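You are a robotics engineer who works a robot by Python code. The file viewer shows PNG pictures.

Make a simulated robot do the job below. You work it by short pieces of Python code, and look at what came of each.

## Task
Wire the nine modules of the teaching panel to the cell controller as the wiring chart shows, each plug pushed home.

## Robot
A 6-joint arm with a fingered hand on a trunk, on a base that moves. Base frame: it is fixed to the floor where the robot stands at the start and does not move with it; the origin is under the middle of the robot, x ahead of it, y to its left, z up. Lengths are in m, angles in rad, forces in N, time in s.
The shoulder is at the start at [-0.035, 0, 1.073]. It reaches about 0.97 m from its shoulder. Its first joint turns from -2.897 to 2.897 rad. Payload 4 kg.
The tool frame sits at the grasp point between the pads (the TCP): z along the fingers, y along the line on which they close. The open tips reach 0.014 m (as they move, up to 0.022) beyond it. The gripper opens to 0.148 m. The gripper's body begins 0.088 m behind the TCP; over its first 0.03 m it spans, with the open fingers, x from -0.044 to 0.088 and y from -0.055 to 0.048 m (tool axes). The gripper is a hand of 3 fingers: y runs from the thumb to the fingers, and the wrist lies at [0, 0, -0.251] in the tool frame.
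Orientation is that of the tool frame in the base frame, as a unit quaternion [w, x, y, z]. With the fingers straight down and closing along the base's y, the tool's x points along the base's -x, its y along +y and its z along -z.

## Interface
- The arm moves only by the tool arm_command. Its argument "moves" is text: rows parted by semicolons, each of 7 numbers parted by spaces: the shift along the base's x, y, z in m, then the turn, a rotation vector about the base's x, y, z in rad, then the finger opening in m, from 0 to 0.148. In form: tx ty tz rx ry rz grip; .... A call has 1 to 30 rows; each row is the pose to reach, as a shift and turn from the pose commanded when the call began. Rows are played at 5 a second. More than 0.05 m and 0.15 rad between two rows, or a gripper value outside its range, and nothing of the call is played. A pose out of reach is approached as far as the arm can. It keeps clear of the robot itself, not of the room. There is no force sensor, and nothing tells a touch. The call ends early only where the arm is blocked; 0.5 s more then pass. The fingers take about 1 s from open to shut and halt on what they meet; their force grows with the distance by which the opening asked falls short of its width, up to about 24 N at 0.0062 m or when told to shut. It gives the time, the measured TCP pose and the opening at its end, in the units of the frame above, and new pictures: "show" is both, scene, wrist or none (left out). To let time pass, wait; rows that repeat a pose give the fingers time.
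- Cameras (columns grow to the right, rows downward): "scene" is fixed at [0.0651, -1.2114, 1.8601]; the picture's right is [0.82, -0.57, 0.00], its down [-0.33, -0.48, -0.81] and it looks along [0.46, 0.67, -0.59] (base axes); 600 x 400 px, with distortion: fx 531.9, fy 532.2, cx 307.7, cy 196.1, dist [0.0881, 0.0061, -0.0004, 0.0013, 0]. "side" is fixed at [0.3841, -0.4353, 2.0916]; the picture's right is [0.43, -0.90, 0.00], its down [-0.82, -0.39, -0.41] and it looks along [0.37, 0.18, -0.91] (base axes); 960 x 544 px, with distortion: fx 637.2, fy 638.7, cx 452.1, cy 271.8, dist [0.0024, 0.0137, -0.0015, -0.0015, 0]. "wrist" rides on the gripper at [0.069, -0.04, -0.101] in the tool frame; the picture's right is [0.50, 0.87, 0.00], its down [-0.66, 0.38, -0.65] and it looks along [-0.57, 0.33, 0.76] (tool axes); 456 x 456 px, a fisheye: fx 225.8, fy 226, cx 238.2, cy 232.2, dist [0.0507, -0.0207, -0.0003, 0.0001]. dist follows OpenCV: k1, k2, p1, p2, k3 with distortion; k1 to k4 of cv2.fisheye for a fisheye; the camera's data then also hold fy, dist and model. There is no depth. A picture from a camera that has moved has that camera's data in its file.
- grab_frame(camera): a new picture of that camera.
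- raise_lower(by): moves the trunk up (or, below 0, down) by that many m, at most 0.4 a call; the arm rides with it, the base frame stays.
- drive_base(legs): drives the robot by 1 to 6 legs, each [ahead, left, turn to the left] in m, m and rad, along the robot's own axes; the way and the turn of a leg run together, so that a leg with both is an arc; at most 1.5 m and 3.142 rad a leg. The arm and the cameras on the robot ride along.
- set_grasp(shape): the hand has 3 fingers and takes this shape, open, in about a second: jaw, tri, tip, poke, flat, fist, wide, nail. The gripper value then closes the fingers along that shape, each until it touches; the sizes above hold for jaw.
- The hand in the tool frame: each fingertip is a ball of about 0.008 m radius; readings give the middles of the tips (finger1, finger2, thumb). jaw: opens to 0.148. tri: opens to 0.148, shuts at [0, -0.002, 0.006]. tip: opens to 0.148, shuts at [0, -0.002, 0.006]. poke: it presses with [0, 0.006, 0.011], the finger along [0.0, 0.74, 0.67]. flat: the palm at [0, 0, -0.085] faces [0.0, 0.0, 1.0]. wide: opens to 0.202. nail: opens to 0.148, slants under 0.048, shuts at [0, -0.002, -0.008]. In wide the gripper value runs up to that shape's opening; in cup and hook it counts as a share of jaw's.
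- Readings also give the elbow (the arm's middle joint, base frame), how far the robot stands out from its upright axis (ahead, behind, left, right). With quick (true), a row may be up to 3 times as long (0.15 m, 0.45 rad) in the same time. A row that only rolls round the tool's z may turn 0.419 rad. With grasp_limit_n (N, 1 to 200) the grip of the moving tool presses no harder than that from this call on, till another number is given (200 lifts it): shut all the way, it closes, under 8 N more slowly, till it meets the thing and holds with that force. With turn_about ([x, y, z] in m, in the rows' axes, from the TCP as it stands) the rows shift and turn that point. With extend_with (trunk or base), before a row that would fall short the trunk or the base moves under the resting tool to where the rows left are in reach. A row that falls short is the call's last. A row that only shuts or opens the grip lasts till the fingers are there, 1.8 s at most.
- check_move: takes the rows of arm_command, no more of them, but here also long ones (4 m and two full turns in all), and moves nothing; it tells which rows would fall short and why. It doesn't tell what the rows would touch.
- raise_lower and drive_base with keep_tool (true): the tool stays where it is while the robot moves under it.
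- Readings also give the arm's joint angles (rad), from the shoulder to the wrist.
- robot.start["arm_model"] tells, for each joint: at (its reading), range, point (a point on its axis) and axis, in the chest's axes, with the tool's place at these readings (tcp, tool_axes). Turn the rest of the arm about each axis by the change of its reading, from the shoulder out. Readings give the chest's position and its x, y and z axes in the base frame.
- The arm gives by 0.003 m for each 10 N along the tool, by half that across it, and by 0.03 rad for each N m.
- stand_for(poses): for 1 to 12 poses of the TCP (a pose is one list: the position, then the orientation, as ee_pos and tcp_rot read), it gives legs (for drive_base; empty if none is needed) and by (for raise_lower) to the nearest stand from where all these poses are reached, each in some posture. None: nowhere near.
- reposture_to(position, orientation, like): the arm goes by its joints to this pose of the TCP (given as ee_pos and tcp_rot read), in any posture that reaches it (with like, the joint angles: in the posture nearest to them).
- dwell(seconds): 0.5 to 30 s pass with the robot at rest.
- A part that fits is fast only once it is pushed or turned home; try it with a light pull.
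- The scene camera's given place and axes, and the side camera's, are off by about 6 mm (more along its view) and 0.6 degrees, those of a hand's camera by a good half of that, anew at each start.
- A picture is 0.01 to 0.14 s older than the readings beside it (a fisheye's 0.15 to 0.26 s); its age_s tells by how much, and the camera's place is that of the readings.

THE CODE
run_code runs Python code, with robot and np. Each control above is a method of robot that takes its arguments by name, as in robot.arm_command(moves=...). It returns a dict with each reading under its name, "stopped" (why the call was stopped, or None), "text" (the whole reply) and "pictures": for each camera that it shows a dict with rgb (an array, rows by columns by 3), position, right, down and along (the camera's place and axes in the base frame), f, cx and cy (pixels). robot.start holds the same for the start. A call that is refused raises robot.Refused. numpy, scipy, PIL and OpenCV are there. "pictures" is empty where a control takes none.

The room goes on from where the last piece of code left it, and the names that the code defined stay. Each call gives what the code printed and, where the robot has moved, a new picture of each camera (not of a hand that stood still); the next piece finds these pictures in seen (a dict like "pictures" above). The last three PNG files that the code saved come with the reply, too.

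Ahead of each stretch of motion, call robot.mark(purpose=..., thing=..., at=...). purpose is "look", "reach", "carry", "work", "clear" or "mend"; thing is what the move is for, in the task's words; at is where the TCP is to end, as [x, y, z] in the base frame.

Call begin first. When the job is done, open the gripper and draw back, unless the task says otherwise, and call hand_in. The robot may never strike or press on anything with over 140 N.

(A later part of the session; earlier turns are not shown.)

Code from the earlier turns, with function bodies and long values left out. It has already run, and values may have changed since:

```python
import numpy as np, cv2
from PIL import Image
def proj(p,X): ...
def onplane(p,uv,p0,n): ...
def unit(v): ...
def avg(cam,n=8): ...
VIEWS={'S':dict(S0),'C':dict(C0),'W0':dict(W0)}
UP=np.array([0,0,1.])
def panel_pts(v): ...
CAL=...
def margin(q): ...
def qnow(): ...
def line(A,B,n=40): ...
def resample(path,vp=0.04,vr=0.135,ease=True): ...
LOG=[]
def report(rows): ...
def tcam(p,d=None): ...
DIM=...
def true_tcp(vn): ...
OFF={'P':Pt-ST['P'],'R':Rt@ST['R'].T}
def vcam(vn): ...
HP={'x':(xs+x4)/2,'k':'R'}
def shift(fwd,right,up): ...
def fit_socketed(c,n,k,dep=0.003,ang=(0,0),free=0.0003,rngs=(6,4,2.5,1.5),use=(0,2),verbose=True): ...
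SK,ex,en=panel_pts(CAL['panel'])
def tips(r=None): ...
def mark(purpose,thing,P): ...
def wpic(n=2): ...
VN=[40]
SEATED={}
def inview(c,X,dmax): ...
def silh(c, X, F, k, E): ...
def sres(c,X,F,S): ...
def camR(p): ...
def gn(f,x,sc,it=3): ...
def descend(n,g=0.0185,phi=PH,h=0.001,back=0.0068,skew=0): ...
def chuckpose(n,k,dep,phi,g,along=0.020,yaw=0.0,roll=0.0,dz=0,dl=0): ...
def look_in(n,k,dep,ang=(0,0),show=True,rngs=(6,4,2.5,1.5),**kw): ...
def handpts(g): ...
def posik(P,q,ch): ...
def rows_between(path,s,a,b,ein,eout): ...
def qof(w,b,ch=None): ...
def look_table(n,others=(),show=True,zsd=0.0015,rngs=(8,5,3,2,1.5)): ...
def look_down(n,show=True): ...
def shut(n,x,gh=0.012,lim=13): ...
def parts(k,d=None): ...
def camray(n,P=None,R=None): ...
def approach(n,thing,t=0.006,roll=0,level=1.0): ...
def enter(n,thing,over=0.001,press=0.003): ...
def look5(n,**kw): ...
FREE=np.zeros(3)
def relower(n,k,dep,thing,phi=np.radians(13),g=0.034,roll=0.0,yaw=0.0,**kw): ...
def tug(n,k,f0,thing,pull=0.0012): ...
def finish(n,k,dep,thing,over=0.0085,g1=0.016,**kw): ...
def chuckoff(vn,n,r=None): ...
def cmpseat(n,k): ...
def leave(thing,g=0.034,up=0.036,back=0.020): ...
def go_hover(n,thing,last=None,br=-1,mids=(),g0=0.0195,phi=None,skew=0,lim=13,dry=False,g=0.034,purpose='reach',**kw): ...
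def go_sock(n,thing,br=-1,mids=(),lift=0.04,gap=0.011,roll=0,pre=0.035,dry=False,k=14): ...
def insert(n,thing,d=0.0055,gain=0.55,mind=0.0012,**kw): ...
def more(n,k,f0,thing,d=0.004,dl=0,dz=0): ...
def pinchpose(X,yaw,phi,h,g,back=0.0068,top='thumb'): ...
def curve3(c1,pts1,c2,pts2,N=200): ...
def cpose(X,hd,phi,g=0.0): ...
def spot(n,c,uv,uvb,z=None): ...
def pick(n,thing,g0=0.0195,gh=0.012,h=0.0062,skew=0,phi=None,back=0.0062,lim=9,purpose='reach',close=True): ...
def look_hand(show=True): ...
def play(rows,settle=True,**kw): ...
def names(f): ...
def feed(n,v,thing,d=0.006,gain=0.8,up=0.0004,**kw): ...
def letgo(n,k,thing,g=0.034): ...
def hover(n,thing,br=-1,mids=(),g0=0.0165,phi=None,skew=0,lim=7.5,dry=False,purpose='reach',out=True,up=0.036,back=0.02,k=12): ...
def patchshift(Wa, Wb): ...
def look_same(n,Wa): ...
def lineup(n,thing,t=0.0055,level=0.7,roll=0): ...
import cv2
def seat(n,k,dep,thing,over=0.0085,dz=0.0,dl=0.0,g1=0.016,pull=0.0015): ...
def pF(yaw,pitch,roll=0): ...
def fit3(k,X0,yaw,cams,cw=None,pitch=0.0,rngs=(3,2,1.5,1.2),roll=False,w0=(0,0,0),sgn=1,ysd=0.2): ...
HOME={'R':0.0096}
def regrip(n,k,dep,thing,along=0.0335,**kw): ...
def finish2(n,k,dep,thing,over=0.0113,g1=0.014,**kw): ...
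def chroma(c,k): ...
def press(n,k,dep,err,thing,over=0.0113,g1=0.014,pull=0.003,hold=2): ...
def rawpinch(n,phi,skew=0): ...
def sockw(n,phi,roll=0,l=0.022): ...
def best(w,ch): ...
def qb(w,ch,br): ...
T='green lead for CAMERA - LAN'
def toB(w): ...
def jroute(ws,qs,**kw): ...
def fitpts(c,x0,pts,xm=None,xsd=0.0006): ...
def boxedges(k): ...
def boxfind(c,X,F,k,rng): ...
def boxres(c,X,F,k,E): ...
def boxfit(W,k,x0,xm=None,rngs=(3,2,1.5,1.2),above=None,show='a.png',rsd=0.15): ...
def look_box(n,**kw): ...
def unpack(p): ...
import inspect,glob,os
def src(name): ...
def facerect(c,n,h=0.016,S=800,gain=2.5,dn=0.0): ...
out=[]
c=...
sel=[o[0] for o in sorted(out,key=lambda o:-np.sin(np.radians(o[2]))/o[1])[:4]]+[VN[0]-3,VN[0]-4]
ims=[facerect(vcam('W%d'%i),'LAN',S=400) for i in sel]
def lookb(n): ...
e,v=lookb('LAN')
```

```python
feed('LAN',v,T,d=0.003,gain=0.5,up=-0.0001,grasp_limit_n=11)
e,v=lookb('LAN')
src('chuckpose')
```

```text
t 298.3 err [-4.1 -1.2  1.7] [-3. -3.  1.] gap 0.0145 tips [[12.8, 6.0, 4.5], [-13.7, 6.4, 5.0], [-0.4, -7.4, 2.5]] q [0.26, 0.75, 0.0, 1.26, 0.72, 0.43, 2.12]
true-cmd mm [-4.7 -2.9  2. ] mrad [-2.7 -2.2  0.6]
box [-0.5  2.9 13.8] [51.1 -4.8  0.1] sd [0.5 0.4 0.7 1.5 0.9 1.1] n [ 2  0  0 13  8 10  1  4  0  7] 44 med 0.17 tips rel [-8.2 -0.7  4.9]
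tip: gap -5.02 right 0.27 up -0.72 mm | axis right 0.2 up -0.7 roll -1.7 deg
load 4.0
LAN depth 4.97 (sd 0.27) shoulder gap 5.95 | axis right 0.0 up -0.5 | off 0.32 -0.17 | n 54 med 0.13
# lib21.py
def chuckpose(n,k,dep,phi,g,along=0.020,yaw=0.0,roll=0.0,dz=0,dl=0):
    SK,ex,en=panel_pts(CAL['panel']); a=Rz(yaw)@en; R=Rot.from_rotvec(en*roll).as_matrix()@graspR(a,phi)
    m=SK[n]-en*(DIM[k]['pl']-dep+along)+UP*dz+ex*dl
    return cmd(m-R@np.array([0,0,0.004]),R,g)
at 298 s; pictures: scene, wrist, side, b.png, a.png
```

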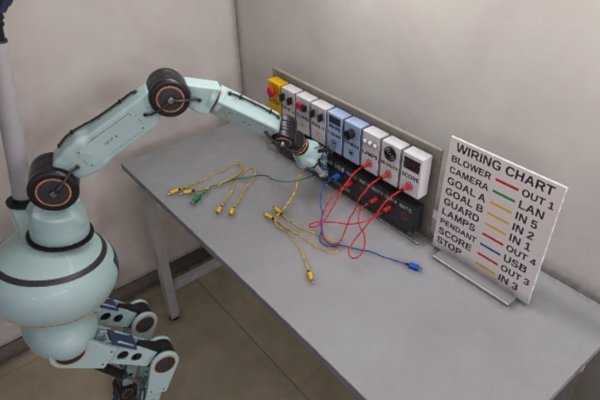

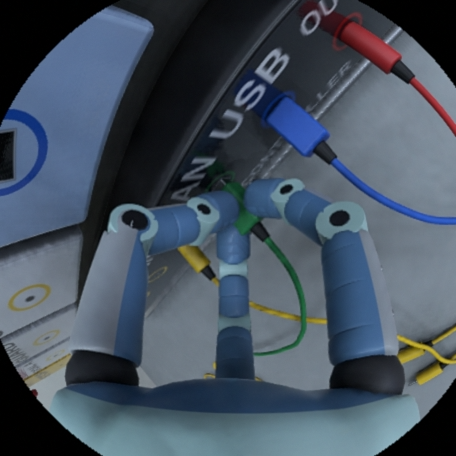

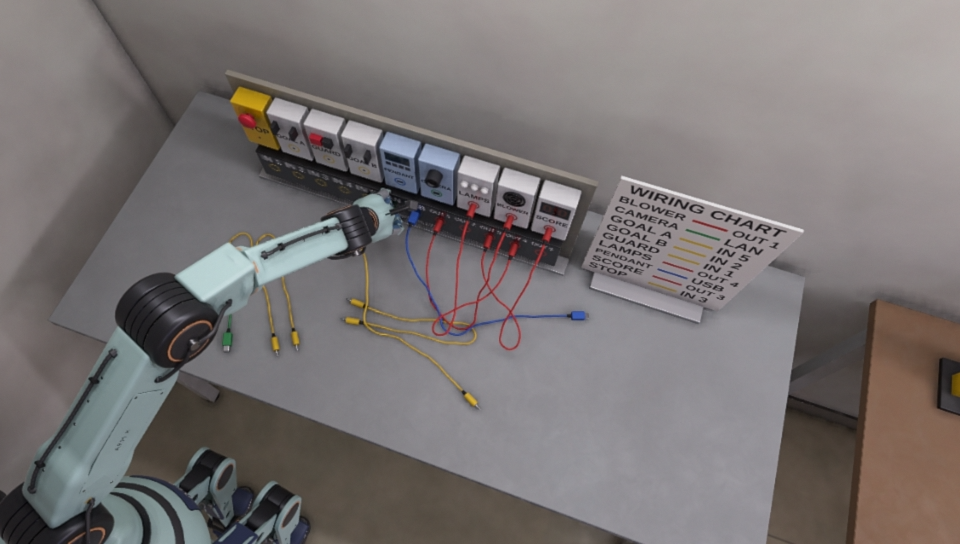

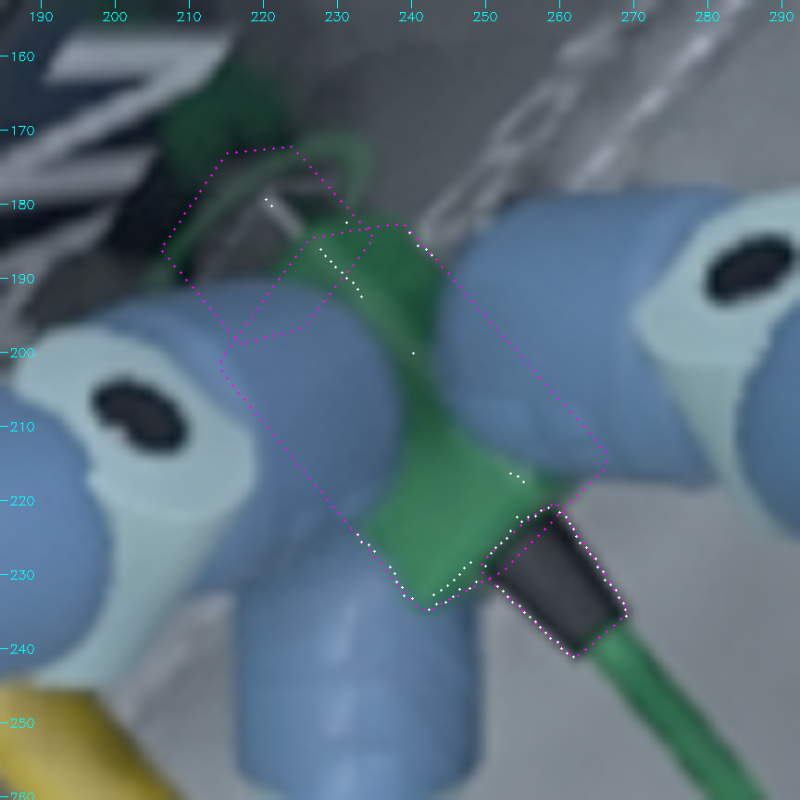

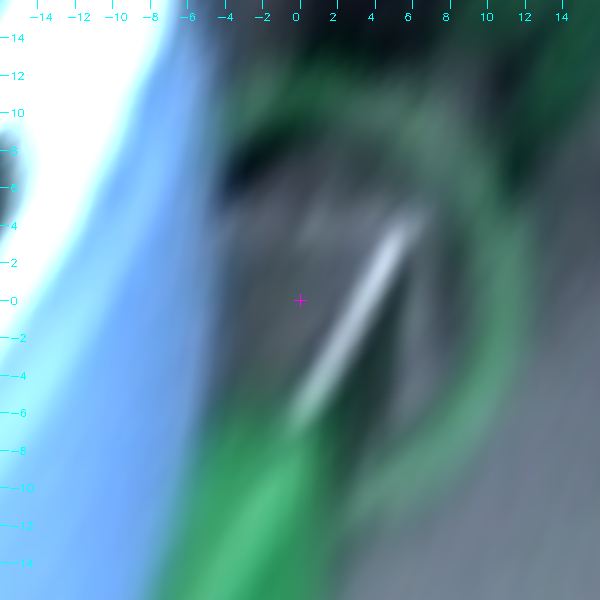

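```python
W=wpic(); ct=tcam(W); Pt,Rt=true_tcp('W%d'%VN[0])
kn=onplane(ct,np.array([[202.,209.]]),np.array([0.0075,0,0]),np.array([1.,0,0]))[0]; print('knuckle tool',np.round(kn*1e3,1))
for nm,p in (('thumb tip',np.array([0,-0.0074,0.0025])),('knuckle',np.r_[0,kn[1:]]),('thumb g22',np.array([0,-0.019,0.006])),('thumb g30',np.array([0,-0.023,0.006]))):
    d=Pt+Rt@p-SK['LAN']; print(nm,'off face %.1f up %.1f'%(-d@en*1e3,d[2]*1e3))
ims=[]
for i in (131,130,124):
    im=np.clip(np.asarray(VIEWS['W%d'%i]['rgb'],np.float32)*1.3,0,255).astype(np.uint8)[130:290,110:300]; ims.append(cv2.resize(im,None,fx=3,fy=3,interpolation=cv2.INTER_CUBIC))
im=np.clip(np.asarray(W['rgb'],np.float32)*1.3,0,255).astype(np.uint8)[130:290,110:300]; ims.append(cv2.resize(im,None,fx=3,fy=3,interpolation=cv2.INTER_CUBIC))
Image.fromarray(np.vstack([np.hstack(ims[:2]),np.hstack(ims[2:])])).save('a.png')
```

```text
knuckle tool [  7.5 -21.3 -14.3]
thumb tip off face 18.0 up 14.8
knuckle off face 17.5 up 36.6
thumb g22 off face 6.8 up 19.2
thumb g30 off face 3.7 up 21.7
at 298 s; pictures: a.png
```

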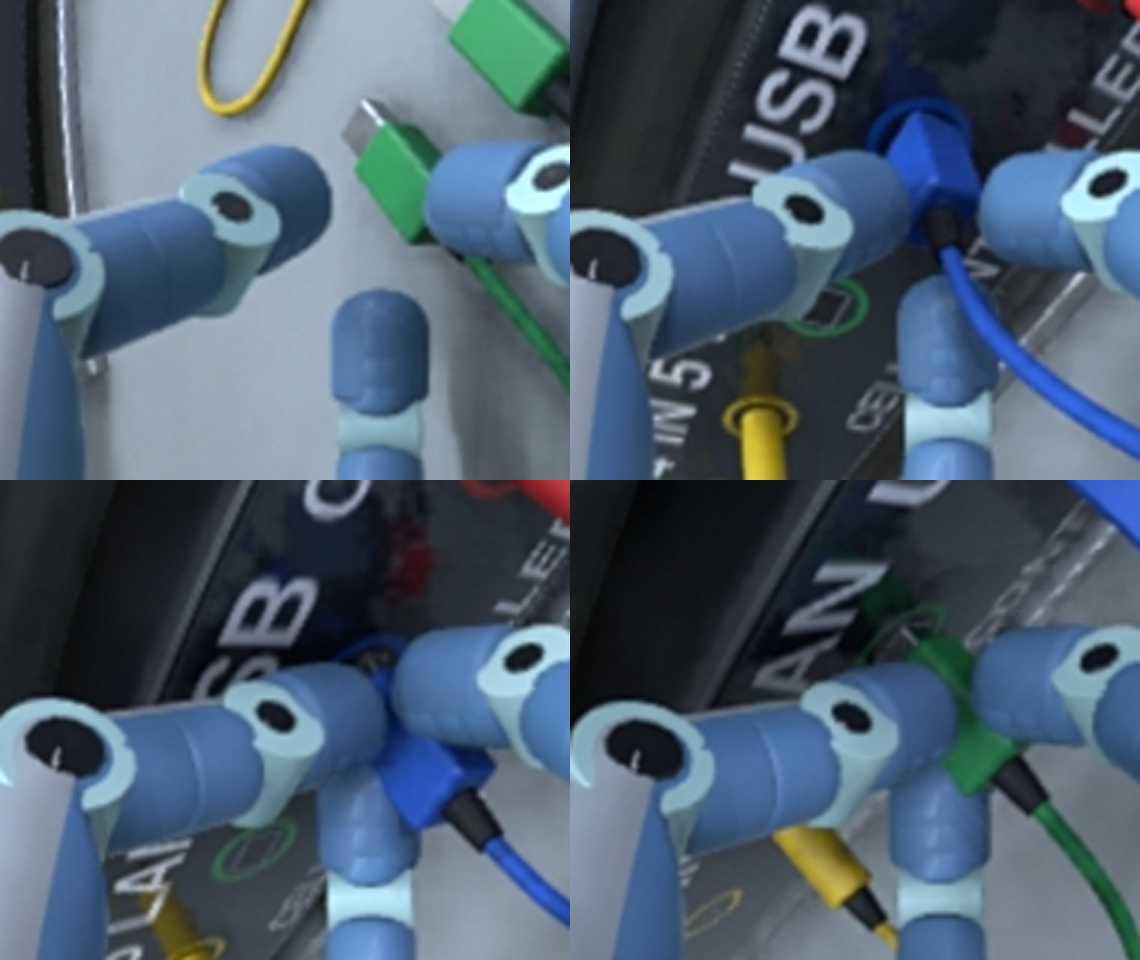

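```python
code='''
def relower(n,k,dep,thing,phi=np.radians(13),g=0.034,roll=0.0,yaw=0.0,go=None,**kw):
    SK,ex,en=panel_pts(CAL['panel']); load=(FREE-OFF['P'])@en; U=shift(-max(load-0.0005,0),0,0); O=(U[0],U[1],g) if go is None else (U[0]-en*0.001,U[1],go)
    OFF['P']=OFF['P']+en*(load+0.001)-UP*0.0005; OFF['R']=np.eye(3); br=np.sign(qnow()[5])
    for d in (0,5,-5,10,-10,15,-15,20,-20):
        B=chuckpose(n,k,dep,phi,g,roll=roll+(np.radians(d) if k in 'RY' else 0),yaw=yaw+(0 if k in 'RY' else np.radians(d)*0.6),**kw); q=qof(B,br)
        if margin(q)>0.1: break
    rows=resample(line(O,B,20),0.02,0.12,ease=False); print('adjust',d); report(rows)
    if go is not None: rows=[(r_[0],r_[1],go if i==0 else g) for i,r_ in enumerate(rows)]
    mark('work',thing,B[0]); play([U,O]+rows); v=look_in(n,k,dep,ang=(0,0.04)); Pt,Rt=true_tcp('W%d'%VN[0])
    m=Pt+Rt@np.array([0,0,0.004])-SK[n]; l=-m@en; err=np.array([m@ex,m[2]-0.0003]); print('chuck off axis right/up',np.round(err*1e3,1),'behind shoulder %.1f'%((l-DIM[k]['pl']+v[0])*1e3))
    return v,err
def facerect(c,n,h=0.016,S=800,gain=2.5,dn=0.0):
    u=np.linspace(-h,h,S); U_,V_=np.meshgrid(u,-u); P=SK[n]+U_[...,None]*ex+V_[...,None]*UP-dn*en
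    uv=proj(c,P.reshape(-1,3)).reshape(S,S,2).astype(np.float32)
    im=cv2.remap(np.asarray(c['rgb'],np.float32),uv[...,0],uv[...,1],cv2.INTER_CUBIC); im=np.clip(im*gain,0,255).astype(np.uint8).copy()
    for t in np.arange(-14,15,2):
        p=int((t*1e-3+h)/(2*h)*S); cv2.line(im,(p,0),(p,8),(0,255,255),1); cv2.putText(im,str(t),(p-8,20),0,0.35,(0,255,255)); cv2.line(im,(0,p),(8,p),(0,255,255),1); cv2.putText(im,str(-t),(10,p+4),0,0.35,(0,255,255))
    cv2.drawMarker(im,(S//2,S//2),(255,0,255),cv2.MARKER_CROSS,12,1)
    return im
def lookb(n):
    e=look_box(n,show='b.png'); print('load %.1f'%((FREE-OFF['P'])@en*1e3)); c=vcam('W%d'%VN[0])
    X,F,E,v=fit_socketed(c,n,HP['k'],dep=max(-e[0],0),rngs=(3,2,1.5)); Image.fromarray(facerect(c,n,S=600)).save('a.png'); return e,v
'''
open('lib37.py','w').write(code); exec(code)
v,err=regrip('LAN','G',0.005,T,along=0.040,go=0.0228); print(v,err)
```

```text
adjust 0
rows 6 clear table/panel/chart/wall [0.047 0.003 0.343 0.632]
 margin 0.23 max dq [0.01 0.05 0.   0.13 0.59 0.17 0.58] end q [0.31 0.83 0.   1.71 2.64 0.97 0.26]
t 300.4 err [-1.5 -2.5  0.6] [ 1. -2. -5.] gap 0.0313 tips [[20.6, 11.1, 6.5], [-21.0, 11.1, 6.4], [-0.7, -22.7, 5.7]] q [0.31, 0.83, 0.0, 1.72, 2.64, 0.97, 0.26]
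true-cmd mm [-1.4 -3.1 -0.4] mrad [-3.8 24.7  1.7]
LAN depth 4.90 (sd 1.17) shoulder gap 6.02 | axis right 2.6 up 2.5 | off 0.14 -0.14 | n 30 med 0.22
   in hand [-1.2 -8.  31.3] [16.9 -2.7 -0. ]
chuck off axis right/up [ 0.5 -2.2] behind shoulder 41.7
[ 0.0049  0.0451  0.0432  0.0001 -0.0001] [ 0.0005 -0.0022  0.0017]
at 300 s; pictures: scene, wrist, side, a.png
```

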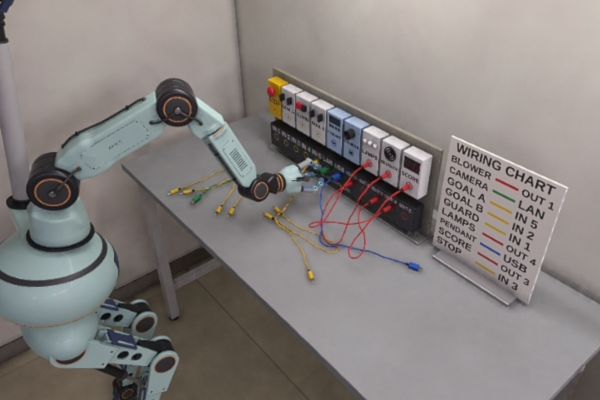

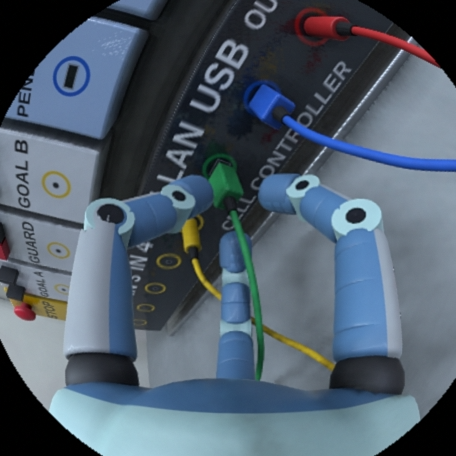

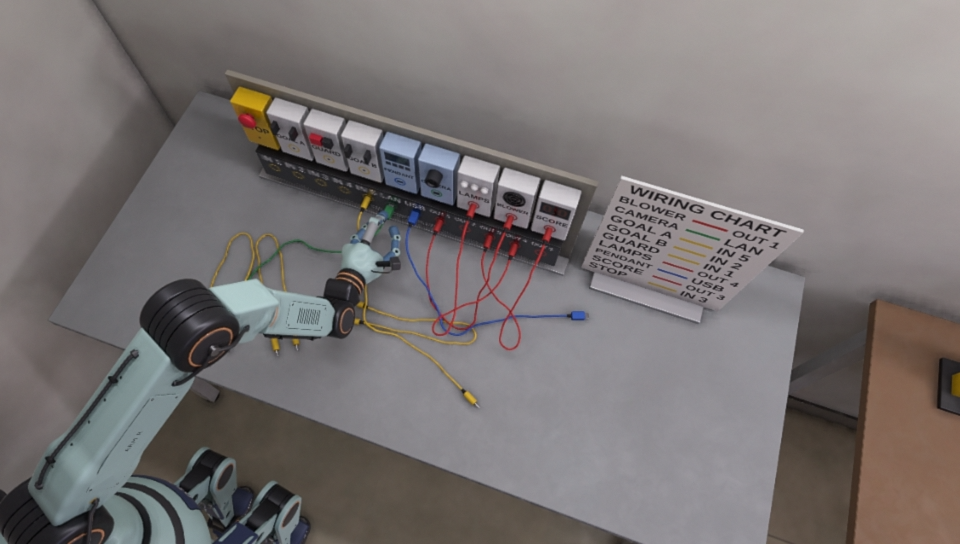

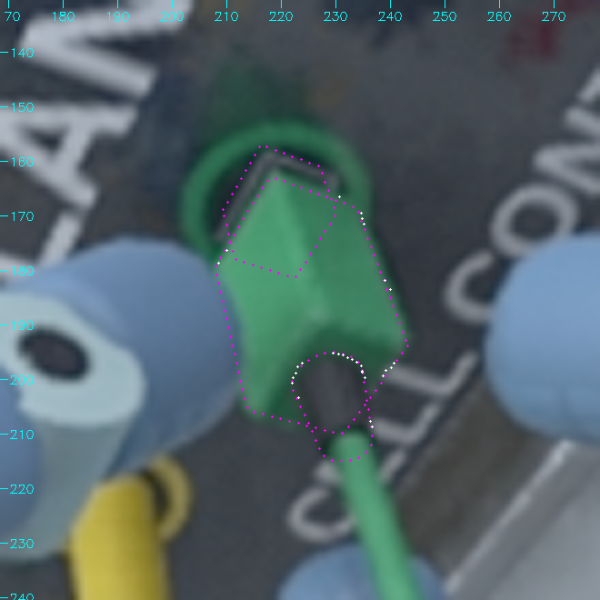

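```python
err2=err.copy(); err2[1]=-0.0017
v,f0=press('LAN','G',0.0049,err2,T,over=0.015,g1=0.010)
os.replace('a.png','b.png'); Image.fromarray(facerect(vcam('W%d'%VN[0]),'LAN',h=0.025,S=600,gain=1.8)).save('a.png')
```

```text
t 302.9 err [-14.   -3.5   1.1] [ 2.  1. -4.] gap 0.005 tips [[7.5, 5.1, 5.4], [-7.0, 4.9, 4.5], [-0.2, -7.6, 3.2]] q [0.3, 0.84, 0.0, 1.67, 2.64, 0.94, 0.27]
true-cmd mm [-15.2  -4.7   1.2] mrad [ 1.7  1.8 -3.6]
LAN depth 10.20 (sd 1.25) shoulder gap 0.72 | axis right -1.0 up 1.4 | off 0.03 -0.03 | n 10 med 0.06
   in hand [-0.1 -4.4 28.5] [14.5  1.2 -0.1]
load mm: camera 13.9 readings 12.6
CHECK: not known to be home
at 303 s; pictures: scene, wrist, side, b.png, a.png
```

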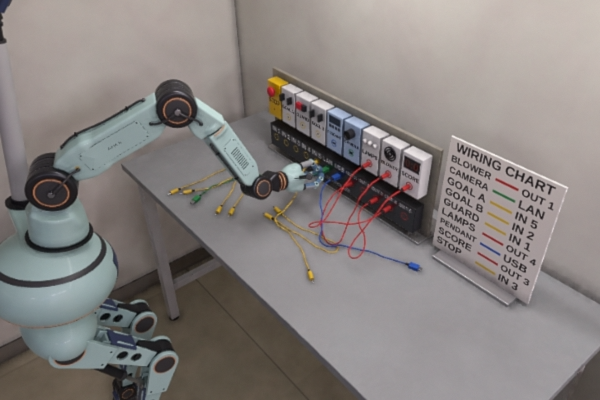

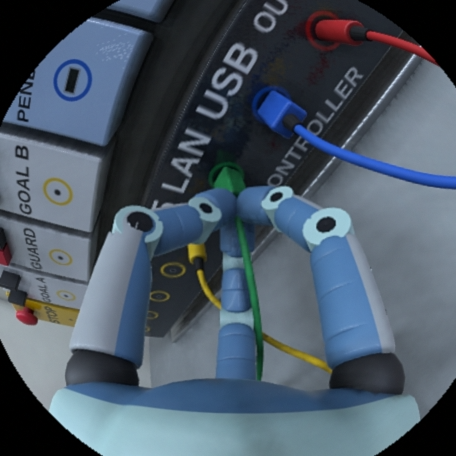

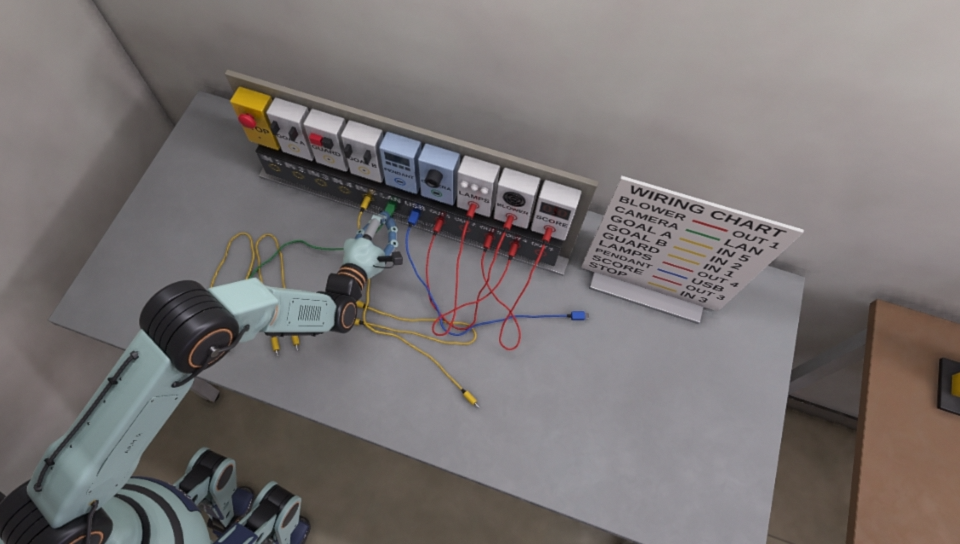

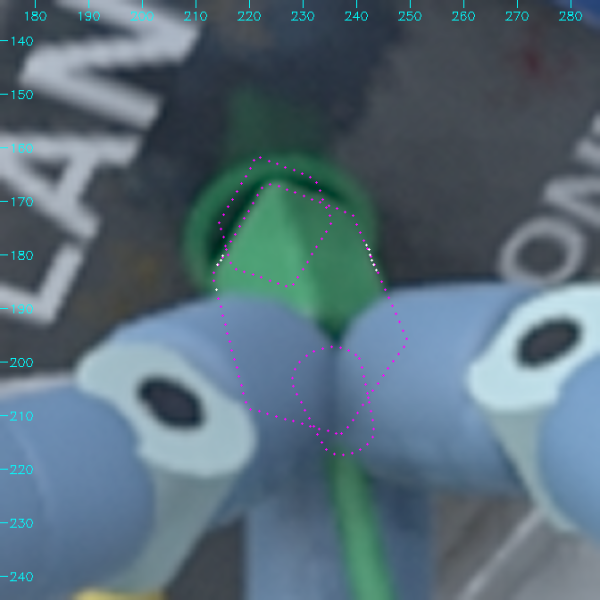

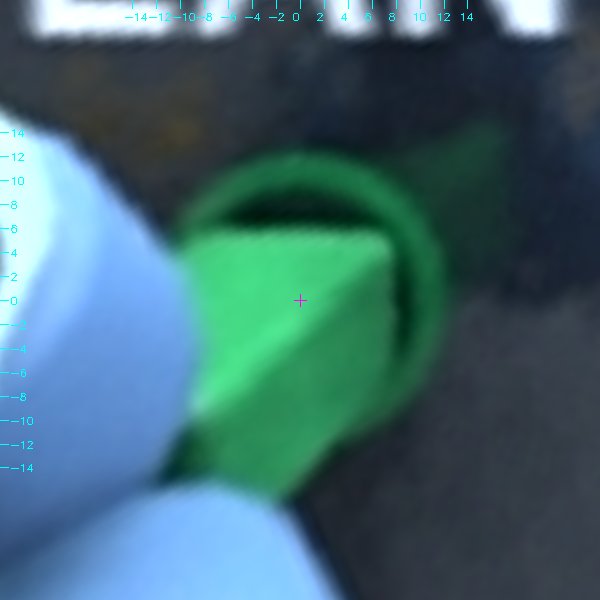

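```python
v=tug('LAN','G',f0,T,0.003)
ims=[facerect(vcam('W%d'%(VN[0]-1)),'LAN',h=0.016,S=400,gain=1.8),facerect(vcam('W%d'%VN[0]),'LAN',h=0.016,S=400,gain=1.8),facerect(vcam('W130'),'USB',h=0.016,S=400,gain=1.8)]
Image.fromarray(np.hstack(ims)).save('b.png')
```

```text
t 303.5 err [ 1.  -1.   1.7] [ 0. -3. -2.] gap 0.0048 tips [[7.8, 4.4, 5.1], [-7.3, 4.2, 5.7], [0.0, -8.2, 4.5]] q [0.31, 0.83, 0.0, 1.69, 2.64, 0.96, 0.26]
true-cmd mm [ 0.5 -2.7  1. ] mrad [ 1.  -2.6 -2.3]
LAN depth 9.83 (sd 1.36) shoulder gap 1.09 | axis right -2.6 up -0.3 | off 0.01 0.01 | n 9 med 0.18
   in hand [ 0.7 -5.1 29. ] [12.5  2.8 -0.1]
pull mm 2.0
at 304 s; pictures: scene, wrist, side, a.png, b.png
```

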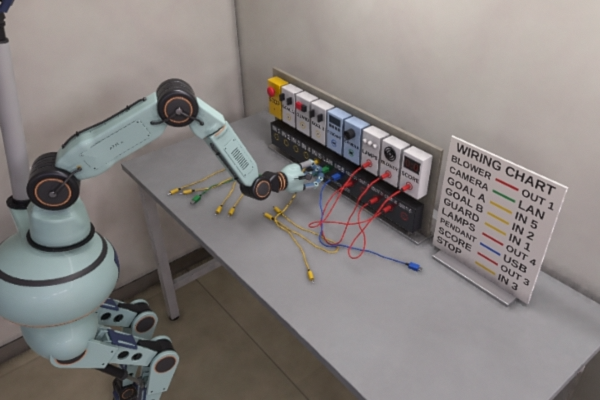

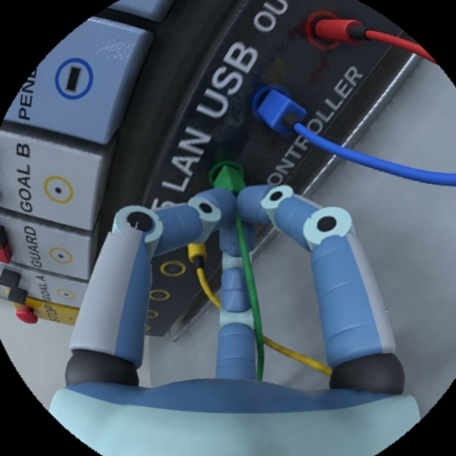

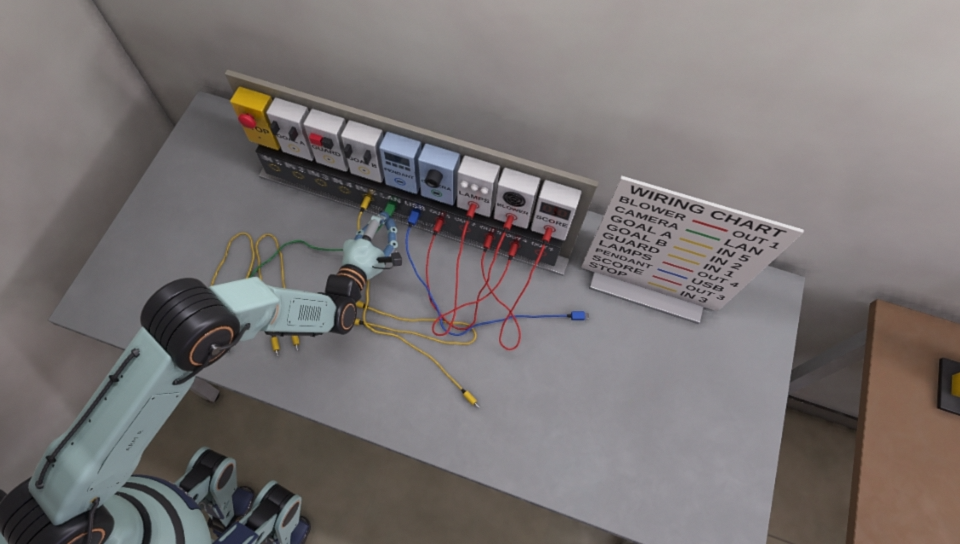

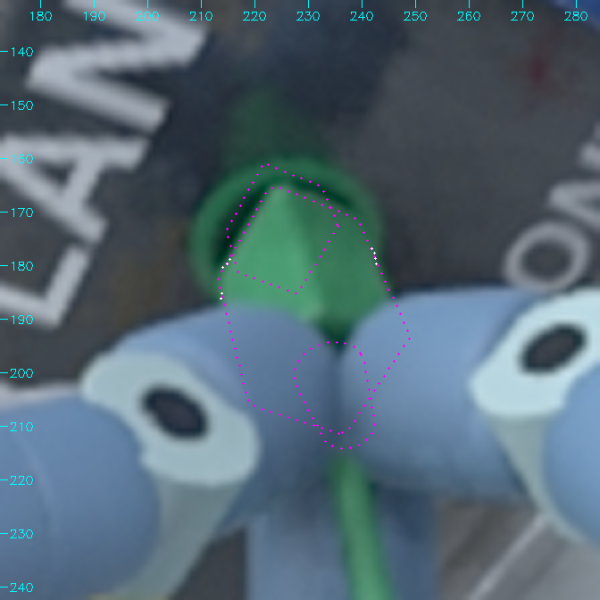

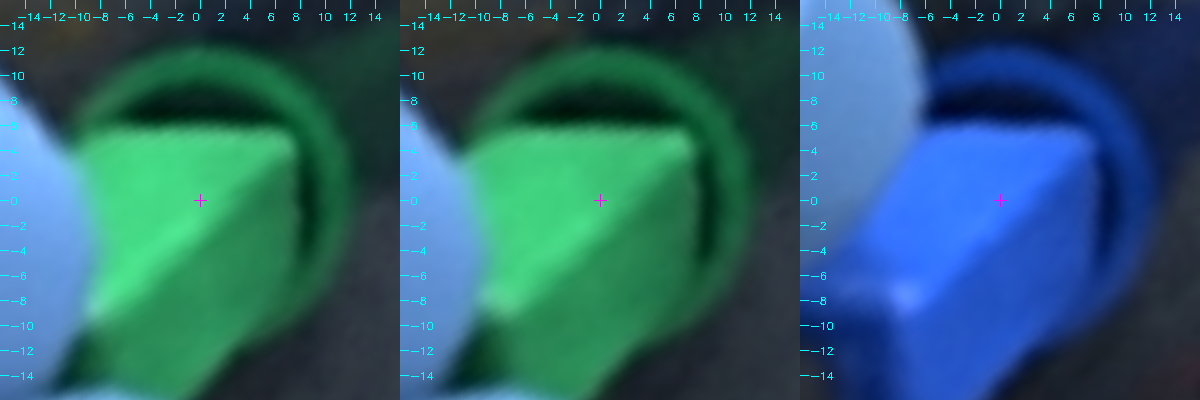

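```python
v=letgo('LAN','G',T,g=0.03); SEATED['LAN']='G'; HOME['G']=v[0]
W=wpic(); ct=tcam(W)
def thumbview(Wv,S=900):
    ct=tcam(Wv); ys=np.linspace(0.03,-0.09,S); zs=np.linspace(-0.10,0.02,S); Z,Y=np.meshgrid(zs,ys[::-1]); P=np.stack([np.full_like(Y,0.004),Y,Z],-1)
    uv=proj(ct,P.reshape(-1,3)).reshape(S,S,2).astype(np.float32); im=np.clip(cv2.remap(np.asarray(Wv['rgb'],np.float32),uv[...,0],uv[...,1],cv2.INTER_CUBIC)*1.3,0,255).astype(np.uint8).copy()
    for z in range(-100,21,10):
        p=int((z+100)/120*S); cv2.line(im,(p,0),(p,S),(0,255,255),1); cv2.putText(im,str(z),(p+2,12),0,0.4,(255,255,0))
    for y in range(-90,31,10):
        p=int((y+90)/120*S); cv2.line(im,(0,p),(S,p),(0,255,255),1); cv2.putText(im,str(y),(2,p-2),0,0.4,(255,255,0))
    return im
Image.fromarray(np.hstack([thumbview(VIEWS['W139'],700),thumbview(VIEWS['W131'],700)])).save('b.png')
```

```text
t 304.4 err [-0.7 -1.9  0.2] [ 2.  1. -4.] gap 0.0321 tips [[21.2, 12.0, 5.8], [-21.0, 12.4, 5.9], [-0.2, -25.3, 5.9]] q [0.31, 0.83, 0.0, 1.69, 2.64, 0.96, 0.26]
true-cmd mm [-1.5 -2.3 -1.3] mrad [ 1.6  0.3 -2.2]
LAN depth 9.79 (sd 0.96) shoulder gap 1.13 | axis right 1.8 up 3.5 | off 0.09 -0.07 | n 15 med 0.13
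   in hand [ 0.3 -6.6 29.6] [16.5 -1.7 -0.2]
IN5 depth 13.32 (sd 0.66) shoulder gap -0.32 | axis right 0.9 up 2.3 | off 0.09 -0.11 | n 81 med 0.17
USB depth 7.74 (sd 0.68) shoulder gap 0.26 | axis right -0.1 up -0.4 | off 0.11 0.17 | n 79 med 0.18
at 304 s; pictures: scene, wrist, side, a.png, b.png
```

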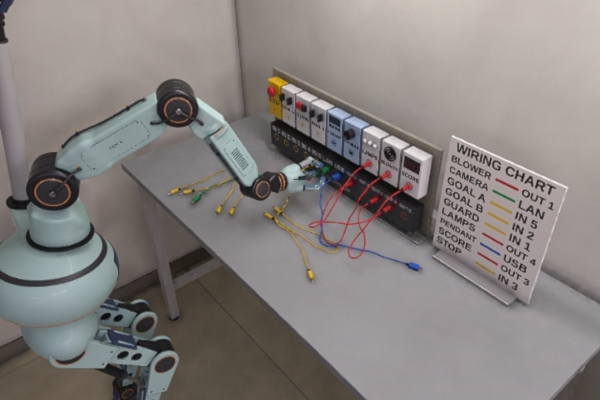

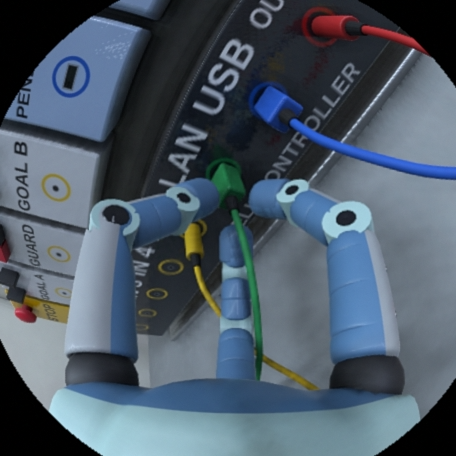

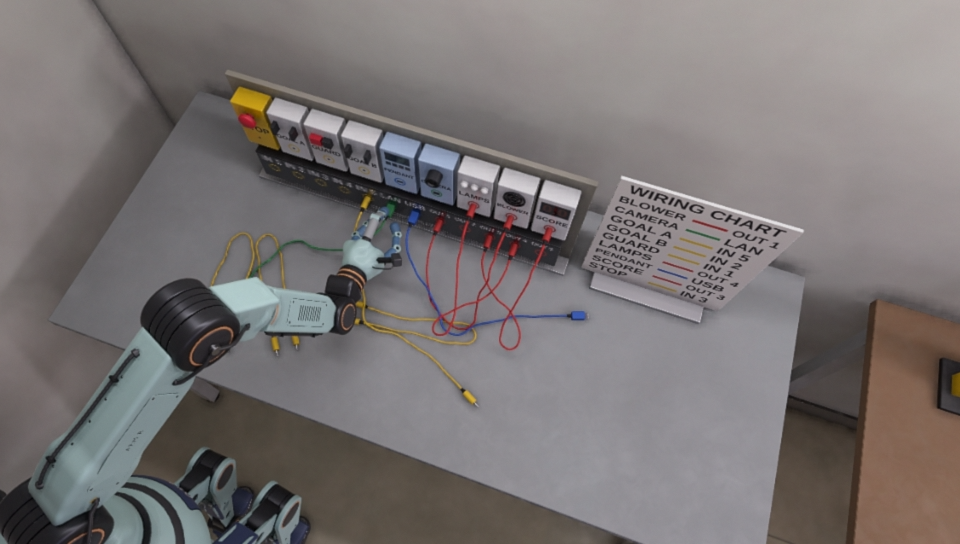

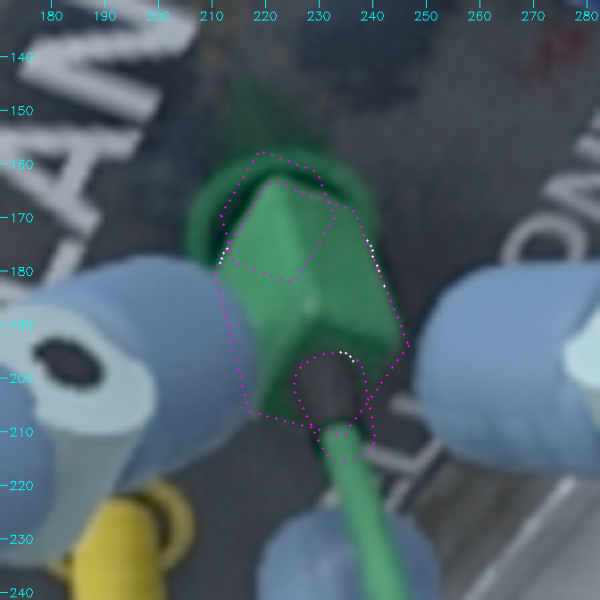

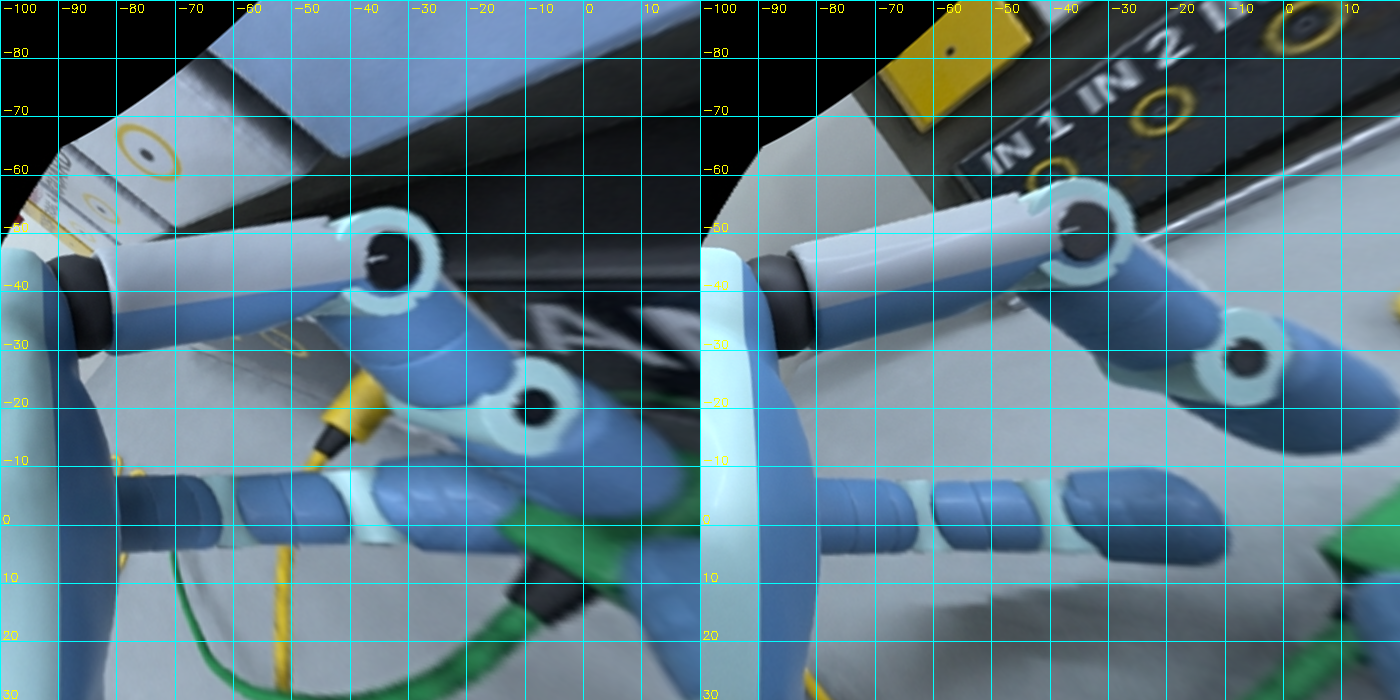

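```python
DG=dict(DIM['G']); DIM['G']=dict(DIM['B']); DIM['G']['pl']=DG['pl']; print(DIM['B'],DG)
fit_socketed(vcam('W%d'%VN[0]),'LAN','G',dep=0.0109,rngs=(3,2,1.5)); DIM['G']=dict(DG)
ims=[]
for i in (118,119,120,121,122,123,132,133,134,135,136,137):
    im=np.clip(np.asarray(VIEWS['W%d'%i]['rgb'],np.float32)*1.3,0,255).astype(np.uint8)[155:265,190:300]; im=cv2.resize(im,None,fx=3,fy=3,interpolation=cv2.INTER_CUBIC); cv2.putText(im,str(i),(5,20),0,0.7,(255,255,0),2); ims.append(im)
Image.fromarray(np.vstack([np.hstack(ims[j:j+4]) for j in (0,4,8)])).save('a.png')
for P_,R_,g_,r_ in LOG[-32:]:
    print(r_['time'],np.round(P_,3),'g %.4f'%g_, r_['finger_gap'], tips(r_), 'elev %.0f'%np.degrees(-np.arcsin(R_[2,2])))
```

```text
{'L': 0.0275, 'Wd': 0.0167, 'H': 0.0122, 'pl': 0.008, 'pw': 0.0118, 'ph': 0.0045, 'bl': 0.0098, 'b0': 0.0079, 'b1': 0.0056, 'tip': 0.001} {'L': 0.026629842936987353, 'Wd': 0.01525809673695932, 'H': 0.013156646768190634, 'pl': 0.010918560360378363, 'pw': 0.0108652535826249, 'ph': 0.008723003756524066, 'bl': 0.0098, 'b0': 0.0079, 'b1': 0.0056, 'tip': 0.001}
LAN depth 10.57 (sd 0.87) shoulder gap 0.35 | axis right 0.9 up 0.6 | off 0.06 -0.02 | n 17 med 0.20
246.1 [0.918 0.032 0.894] g 0.0000 0.0086 [[10.1, 6.6, 5.2], [-7.9, 5.7, 5.3], [-0.2, -10.4, 5.7]] elev 13
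246.7 [0.906 0.031 0.894] g 0.0000 0.0072 [[10.4, 5.3, 5.2], [-8.4, 6.1, 5.8], [0.0, -11.4, 6.0]] elev 13
247.6 [0.907 0.031 0.894] g 0.0300 0.0302 [[19.1, 10.9, 6.0], [-18.3, 11.3, 6.2], [-0.2, -23.2, 5.4]] elev 13
253.4 [ 0.903 -0.561  0.858] g 0.0225 0.0229 [[16.9, 10.3, 5.4], [-16.7, 10.5, 6.7], [0.6, -19.9, 5.7]] elev 38
254.9 [ 0.906 -0.536  0.832] g 0.0220 0.0216 [[16.7, 5.7, 4.7], [-16.2, 5.6, 5.0], [0.3, -18.5, 5.8]] elev 38
255.7 [ 0.906 -0.536  0.832] g 0.0160 0.0187 [[14.2, 4.7, 3.6], [-14.1, 4.5, 4.1], [-0.8, -10.0, 2.6]] elev 38
259.0 [ 0.915 -0.082  0.904] g 0.0160 0.0185 [[14.2, 4.7, 3.6], [-14.1, 4.5, 4.1], [-0.8, -10.0, 2.6]] elev 39
261.0 [ 0.915 -0.082  0.904] g 0.0160 0.0185 [[14.2, 4.7, 3.6], [-14.1, 4.5, 4.1], [-0.8, -10.0, 2.6]] elev 39
261.7 [ 0.926 -0.083  0.907] g 0.0160 0.0191 [[14.2, 4.7, 3.6], [-14.1, 4.5, 4.1], [-0.8, -10.0, 2.6]] elev 40
262.8 [ 0.932 -0.081  0.903] g 0.0160 0.0192 [[12.8, 5.2, 3.7], [-13.6, 4.4, 3.6], [-0.2, -9.6, 0.9]] elev 40
264.2 [ 0.936 -0.08   0.904] g 0.0160 0.0192 [[12.6, 3.6, 4.1], [-12.4, 4.4, 3.2], [-0.2, -8.1, 0.7]] elev 40
265.3 [ 0.939 -0.079  0.904] g 0.0160 0.0182 [[12.6, 3.6, 4.1], [-12.4, 4.4, 3.2], [-0.6, -7.8, 0.1]] elev 40
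267.6 [ 0.911 -0.082  0.895] g 0.0300 0.0306 [[20.2, 11.4, 5.7], [-19.7, 11.0, 6.0], [-0.7, -23.9, 5.6]] elev 13
269.9 [ 0.927 -0.079  0.896] g 0.0000 0.0047 [[12.2, 8.7, 7.0], [-8.3, 7.1, 6.8], [0.1, -2.7, 2.1]] elev 13
271.5 [ 0.909 -0.081  0.897] g 0.0280 0.0287 [[18.4, 11.2, 6.6], [-20.1, 10.6, 6.1], [0.1, -21.8, 5.8]] elev 13
274.2 [ 0.924 -0.08   0.897] g 0.0000 0.0084 [[9.3, 5.7, 3.6], [-6.4, 4.2, 4.3], [0.4, -6.8, 4.0]] elev 13
275.1 [ 0.911 -0.082  0.897] g 0.0000 0.0072 [[8.9, 4.3, 3.9], [-6.8, 2.2, 4.1], [0.4, -6.8, 4.0]] elev 13
276.0 [ 0.912 -0.082  0.897] g 0.0300 0.0331 [[19.2, 12.0, 6.3], [-21.3, 12.3, 5.1], [-0.4, -24.1, 5.8]] elev 13
279.1 [ 0.794 -0.338  1.029] g 0.0220 0.0214 [[16.0, 9.3, 6.0], [-17.1, 10.3, 6.0], [0.1, -19.3, 6.0]] elev 36
287.1 [0.679 0.298 0.858] g 0.0220 0.0214 [[16.0, 9.3, 6.0], [-17.1, 10.3, 6.0], [0.1, -19.3, 6.0]] elev 36
288.6 [0.696 0.281 0.831] g 0.0220 0.0209 [[15.2, 4.2, 4.6], [-16.2, 3.5, 4.0], [0.1, -19.3, 6.0]] elev 36
289.7 [0.696 0.281 0.831] g 0.0160 0.0173 [[14.4, 1.9, 4.0], [-13.9, 1.5, 4.2], [-0.2, -11.1, 4.4]] elev 36
293.3 [ 0.903 -0.028  0.9  ] g 0.0160 0.0153 [[13.6, 8.2, 5.5], [-14.7, 8.3, 5.9], [0.1, -15.7, 5.7]] elev 37
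293.9 [ 0.903 -0.028  0.9  ] g 0.0115 0.0137 [[14.8, 5.0, 4.7], [-13.6, 4.1, 4.9], [-0.2, -8.9, 2.8]] elev 37
295.6 [ 0.916 -0.026  0.911] g 0.0115 0.0135 [[14.8, 5.0, 4.7], [-13.6, 4.1, 4.9], [0.0, -7.8, 3.3]] elev 52
296.5 [ 0.922 -0.021  0.905] g 0.0115 0.0142 [[14.0, 6.5, 5.5], [-14.3, 4.4, 5.7], [0.0, -7.8, 3.3]] elev 52
297.3 [ 0.926 -0.021  0.905] g 0.0115 0.0144 [[14.0, 6.5, 5.5], [-14.3, 4.4, 5.7], [-0.4, -8.5, 2.1]] elev 52
298.3 [ 0.929 -0.021  0.905] g 0.0115 0.0145 [[12.8, 6.0, 4.5], [-13.7, 6.4, 5.0], [-0.4, -7.4, 2.5]] elev 52
300.4 [ 0.899 -0.023  0.894] g 0.0300 0.0313 [[20.6, 11.1, 6.5], [-21.0, 11.1, 6.4], [-0.7, -22.7, 5.7]] elev 13
302.9 [ 0.922 -0.021  0.895] g 0.0000 0.005 [[7.5, 5.1, 5.4], [-7.0, 4.9, 4.5], [-0.2, -7.6, 3.2]] elev 13
303.5 [ 0.905 -0.022  0.895] g 0.0000 0.0048 [[7.8, 4.4, 5.1], [-7.3, 4.2, 5.7], [0.0, -8.2, 4.5]] elev 13
304.4 [ 0.906 -0.022  0.895] g 0.0300 0.0321 [[21.2, 12.0, 5.8], [-21.0, 12.4, 5.9], [-0.2, -25.3, 5.9]] elev 13
at 304 s; pictures: a.png
```

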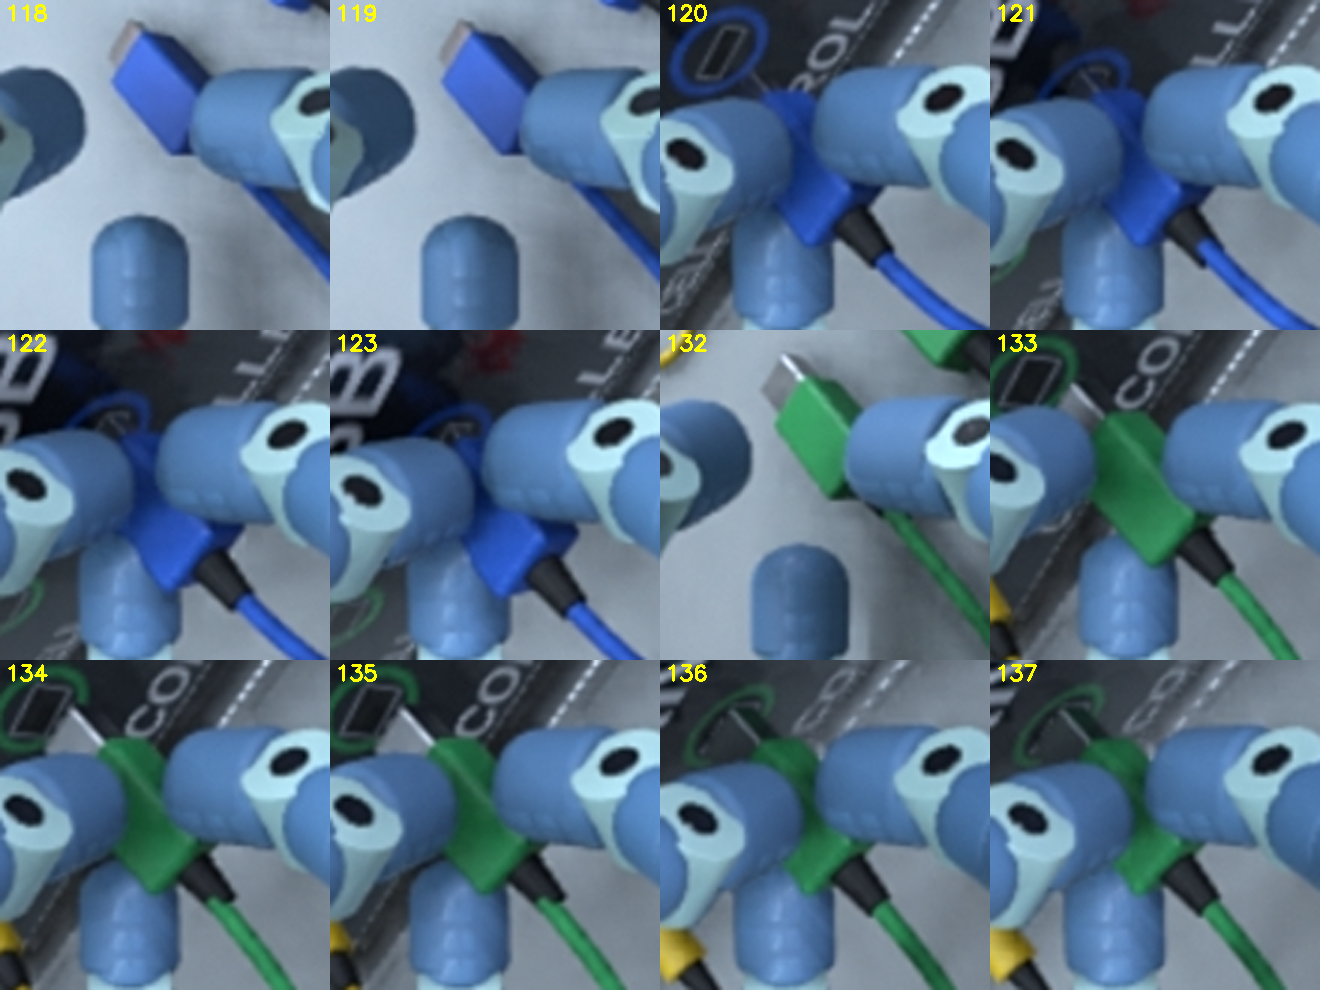

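```python
HOME['G']=0.0098
Lc=SK['CAMERA']+UP*0.062-en*0.014; out=[]
for i in range(1,VN[0]+1):
    vn='W%d'%i
    if vn not in VIEWS or vn not in CAL: continue
    c=vcam(vn); uv=proj(c,Lc)[0]
    if np.linalg.norm(uv-[228,228])<205 and (Lc-c['position'])@c['along']>-0.02 and uv[1]<380: out.append((i,round(float(np.linalg.norm(Lc-c['position'])),3),np.round(uv).tolist()))
print(out)
def lensov(c,h0=0.062,r=0.0155,l=0.028,S=400,half=55):
    uv0=proj(c,Lc)[0]; im=np.clip(np.asarray(c['rgb'],np.float32)*1.5,0,255).astype(np.uint8); k=S/(2*half)
    M=np.array([[k,0,-(uv0[0]-half)*k],[0,k,-(uv0[1]-half)*k]]); im=cv2.warpAffine(im,M,(S,S),flags=cv2.INTER_CUBIC)
    t=np.linspace(0,2*np.pi,40)
    for ll,col in ((0,(0,255,255)),(l,(255,0,255))):
        P=SK['CAMERA']+UP*h0-en*ll+r*(np.cos(t)[:,None]*ex+np.sin(t)[:,None]*UP)
        for u in proj(c,P): cv2.circle(im,tuple(np.round(M@np.r_[u,1]).astype(int).tolist()),1,col,-1)
    return im
sel=[o[0] for o in sorted(out,key=lambda o:o[1])][:14:2]+[out[0][0]]
ims=[lensov(vcam('W%d'%i)) for i in sel]; print(sel)
while len(ims)<8: ims.append(ims[0]*0)
Image.fromarray(np.vstack([np.hstack(ims[:4]),np.hstack(ims[4:8])])).save('a.png')
```

```text
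[(1, 0.558, [279.0, 295.0]), (58, 0.31, [97.0, 336.0]), (59, 0.314, [103.0, 342.0]), (60, 0.307, [102.0, 348.0]), (61, 0.307, [105.0, 349.0]), (62, 0.31, [84.0, 328.0]), (63, 0.306, [84.0, 331.0]), (64, 0.306, [84.0, 331.0]), (65, 0.306, [84.0, 331.0]), (66, 0.307, [84.0, 332.0]), (67, 0.307, [84.0, 332.0]), (80, 0.238, [93.0, 304.0]), (81, 0.238, [93.0, 304.0]), (83, 0.356, [35.0, 275.0]), (86, 0.237, [101.0, 317.0]), (88, 0.241, [100.0, 313.0]), (89, 0.237, [106.0, 319.0]), (90, 0.233, [103.0, 324.0]), (91, 0.233, [107.0, 327.0]), (92, 0.233, [108.0, 328.0]), (93, 0.242, [101.0, 305.0]), (94, 0.239, [102.0, 310.0]), (95, 0.239, [102.0, 311.0]), (96, 0.24, [101.0, 310.0]), (98, 0.167, [106.0, 279.0]), (99, 0.167, [112.0, 284.0]), (100, 0.161, [111.0, 291.0]), (101, 0.162, [115.0, 295.0]), (102, 0.174, [107.0, 260.0]), (103, 0.169, [104.0, 270.0]), (104, 0.182, [109.0, 248.0]), (105, 0.176, [107.0, 253.0]), (106, 0.176, [107.0, 253.0]), (107, 0.177, [107.0, 251.0]), (108, 0.178, [107.0, 252.0])]
[100, 98, 103, 105, 107, 104, 91, 1]
at 304 s; pictures: a.png
```

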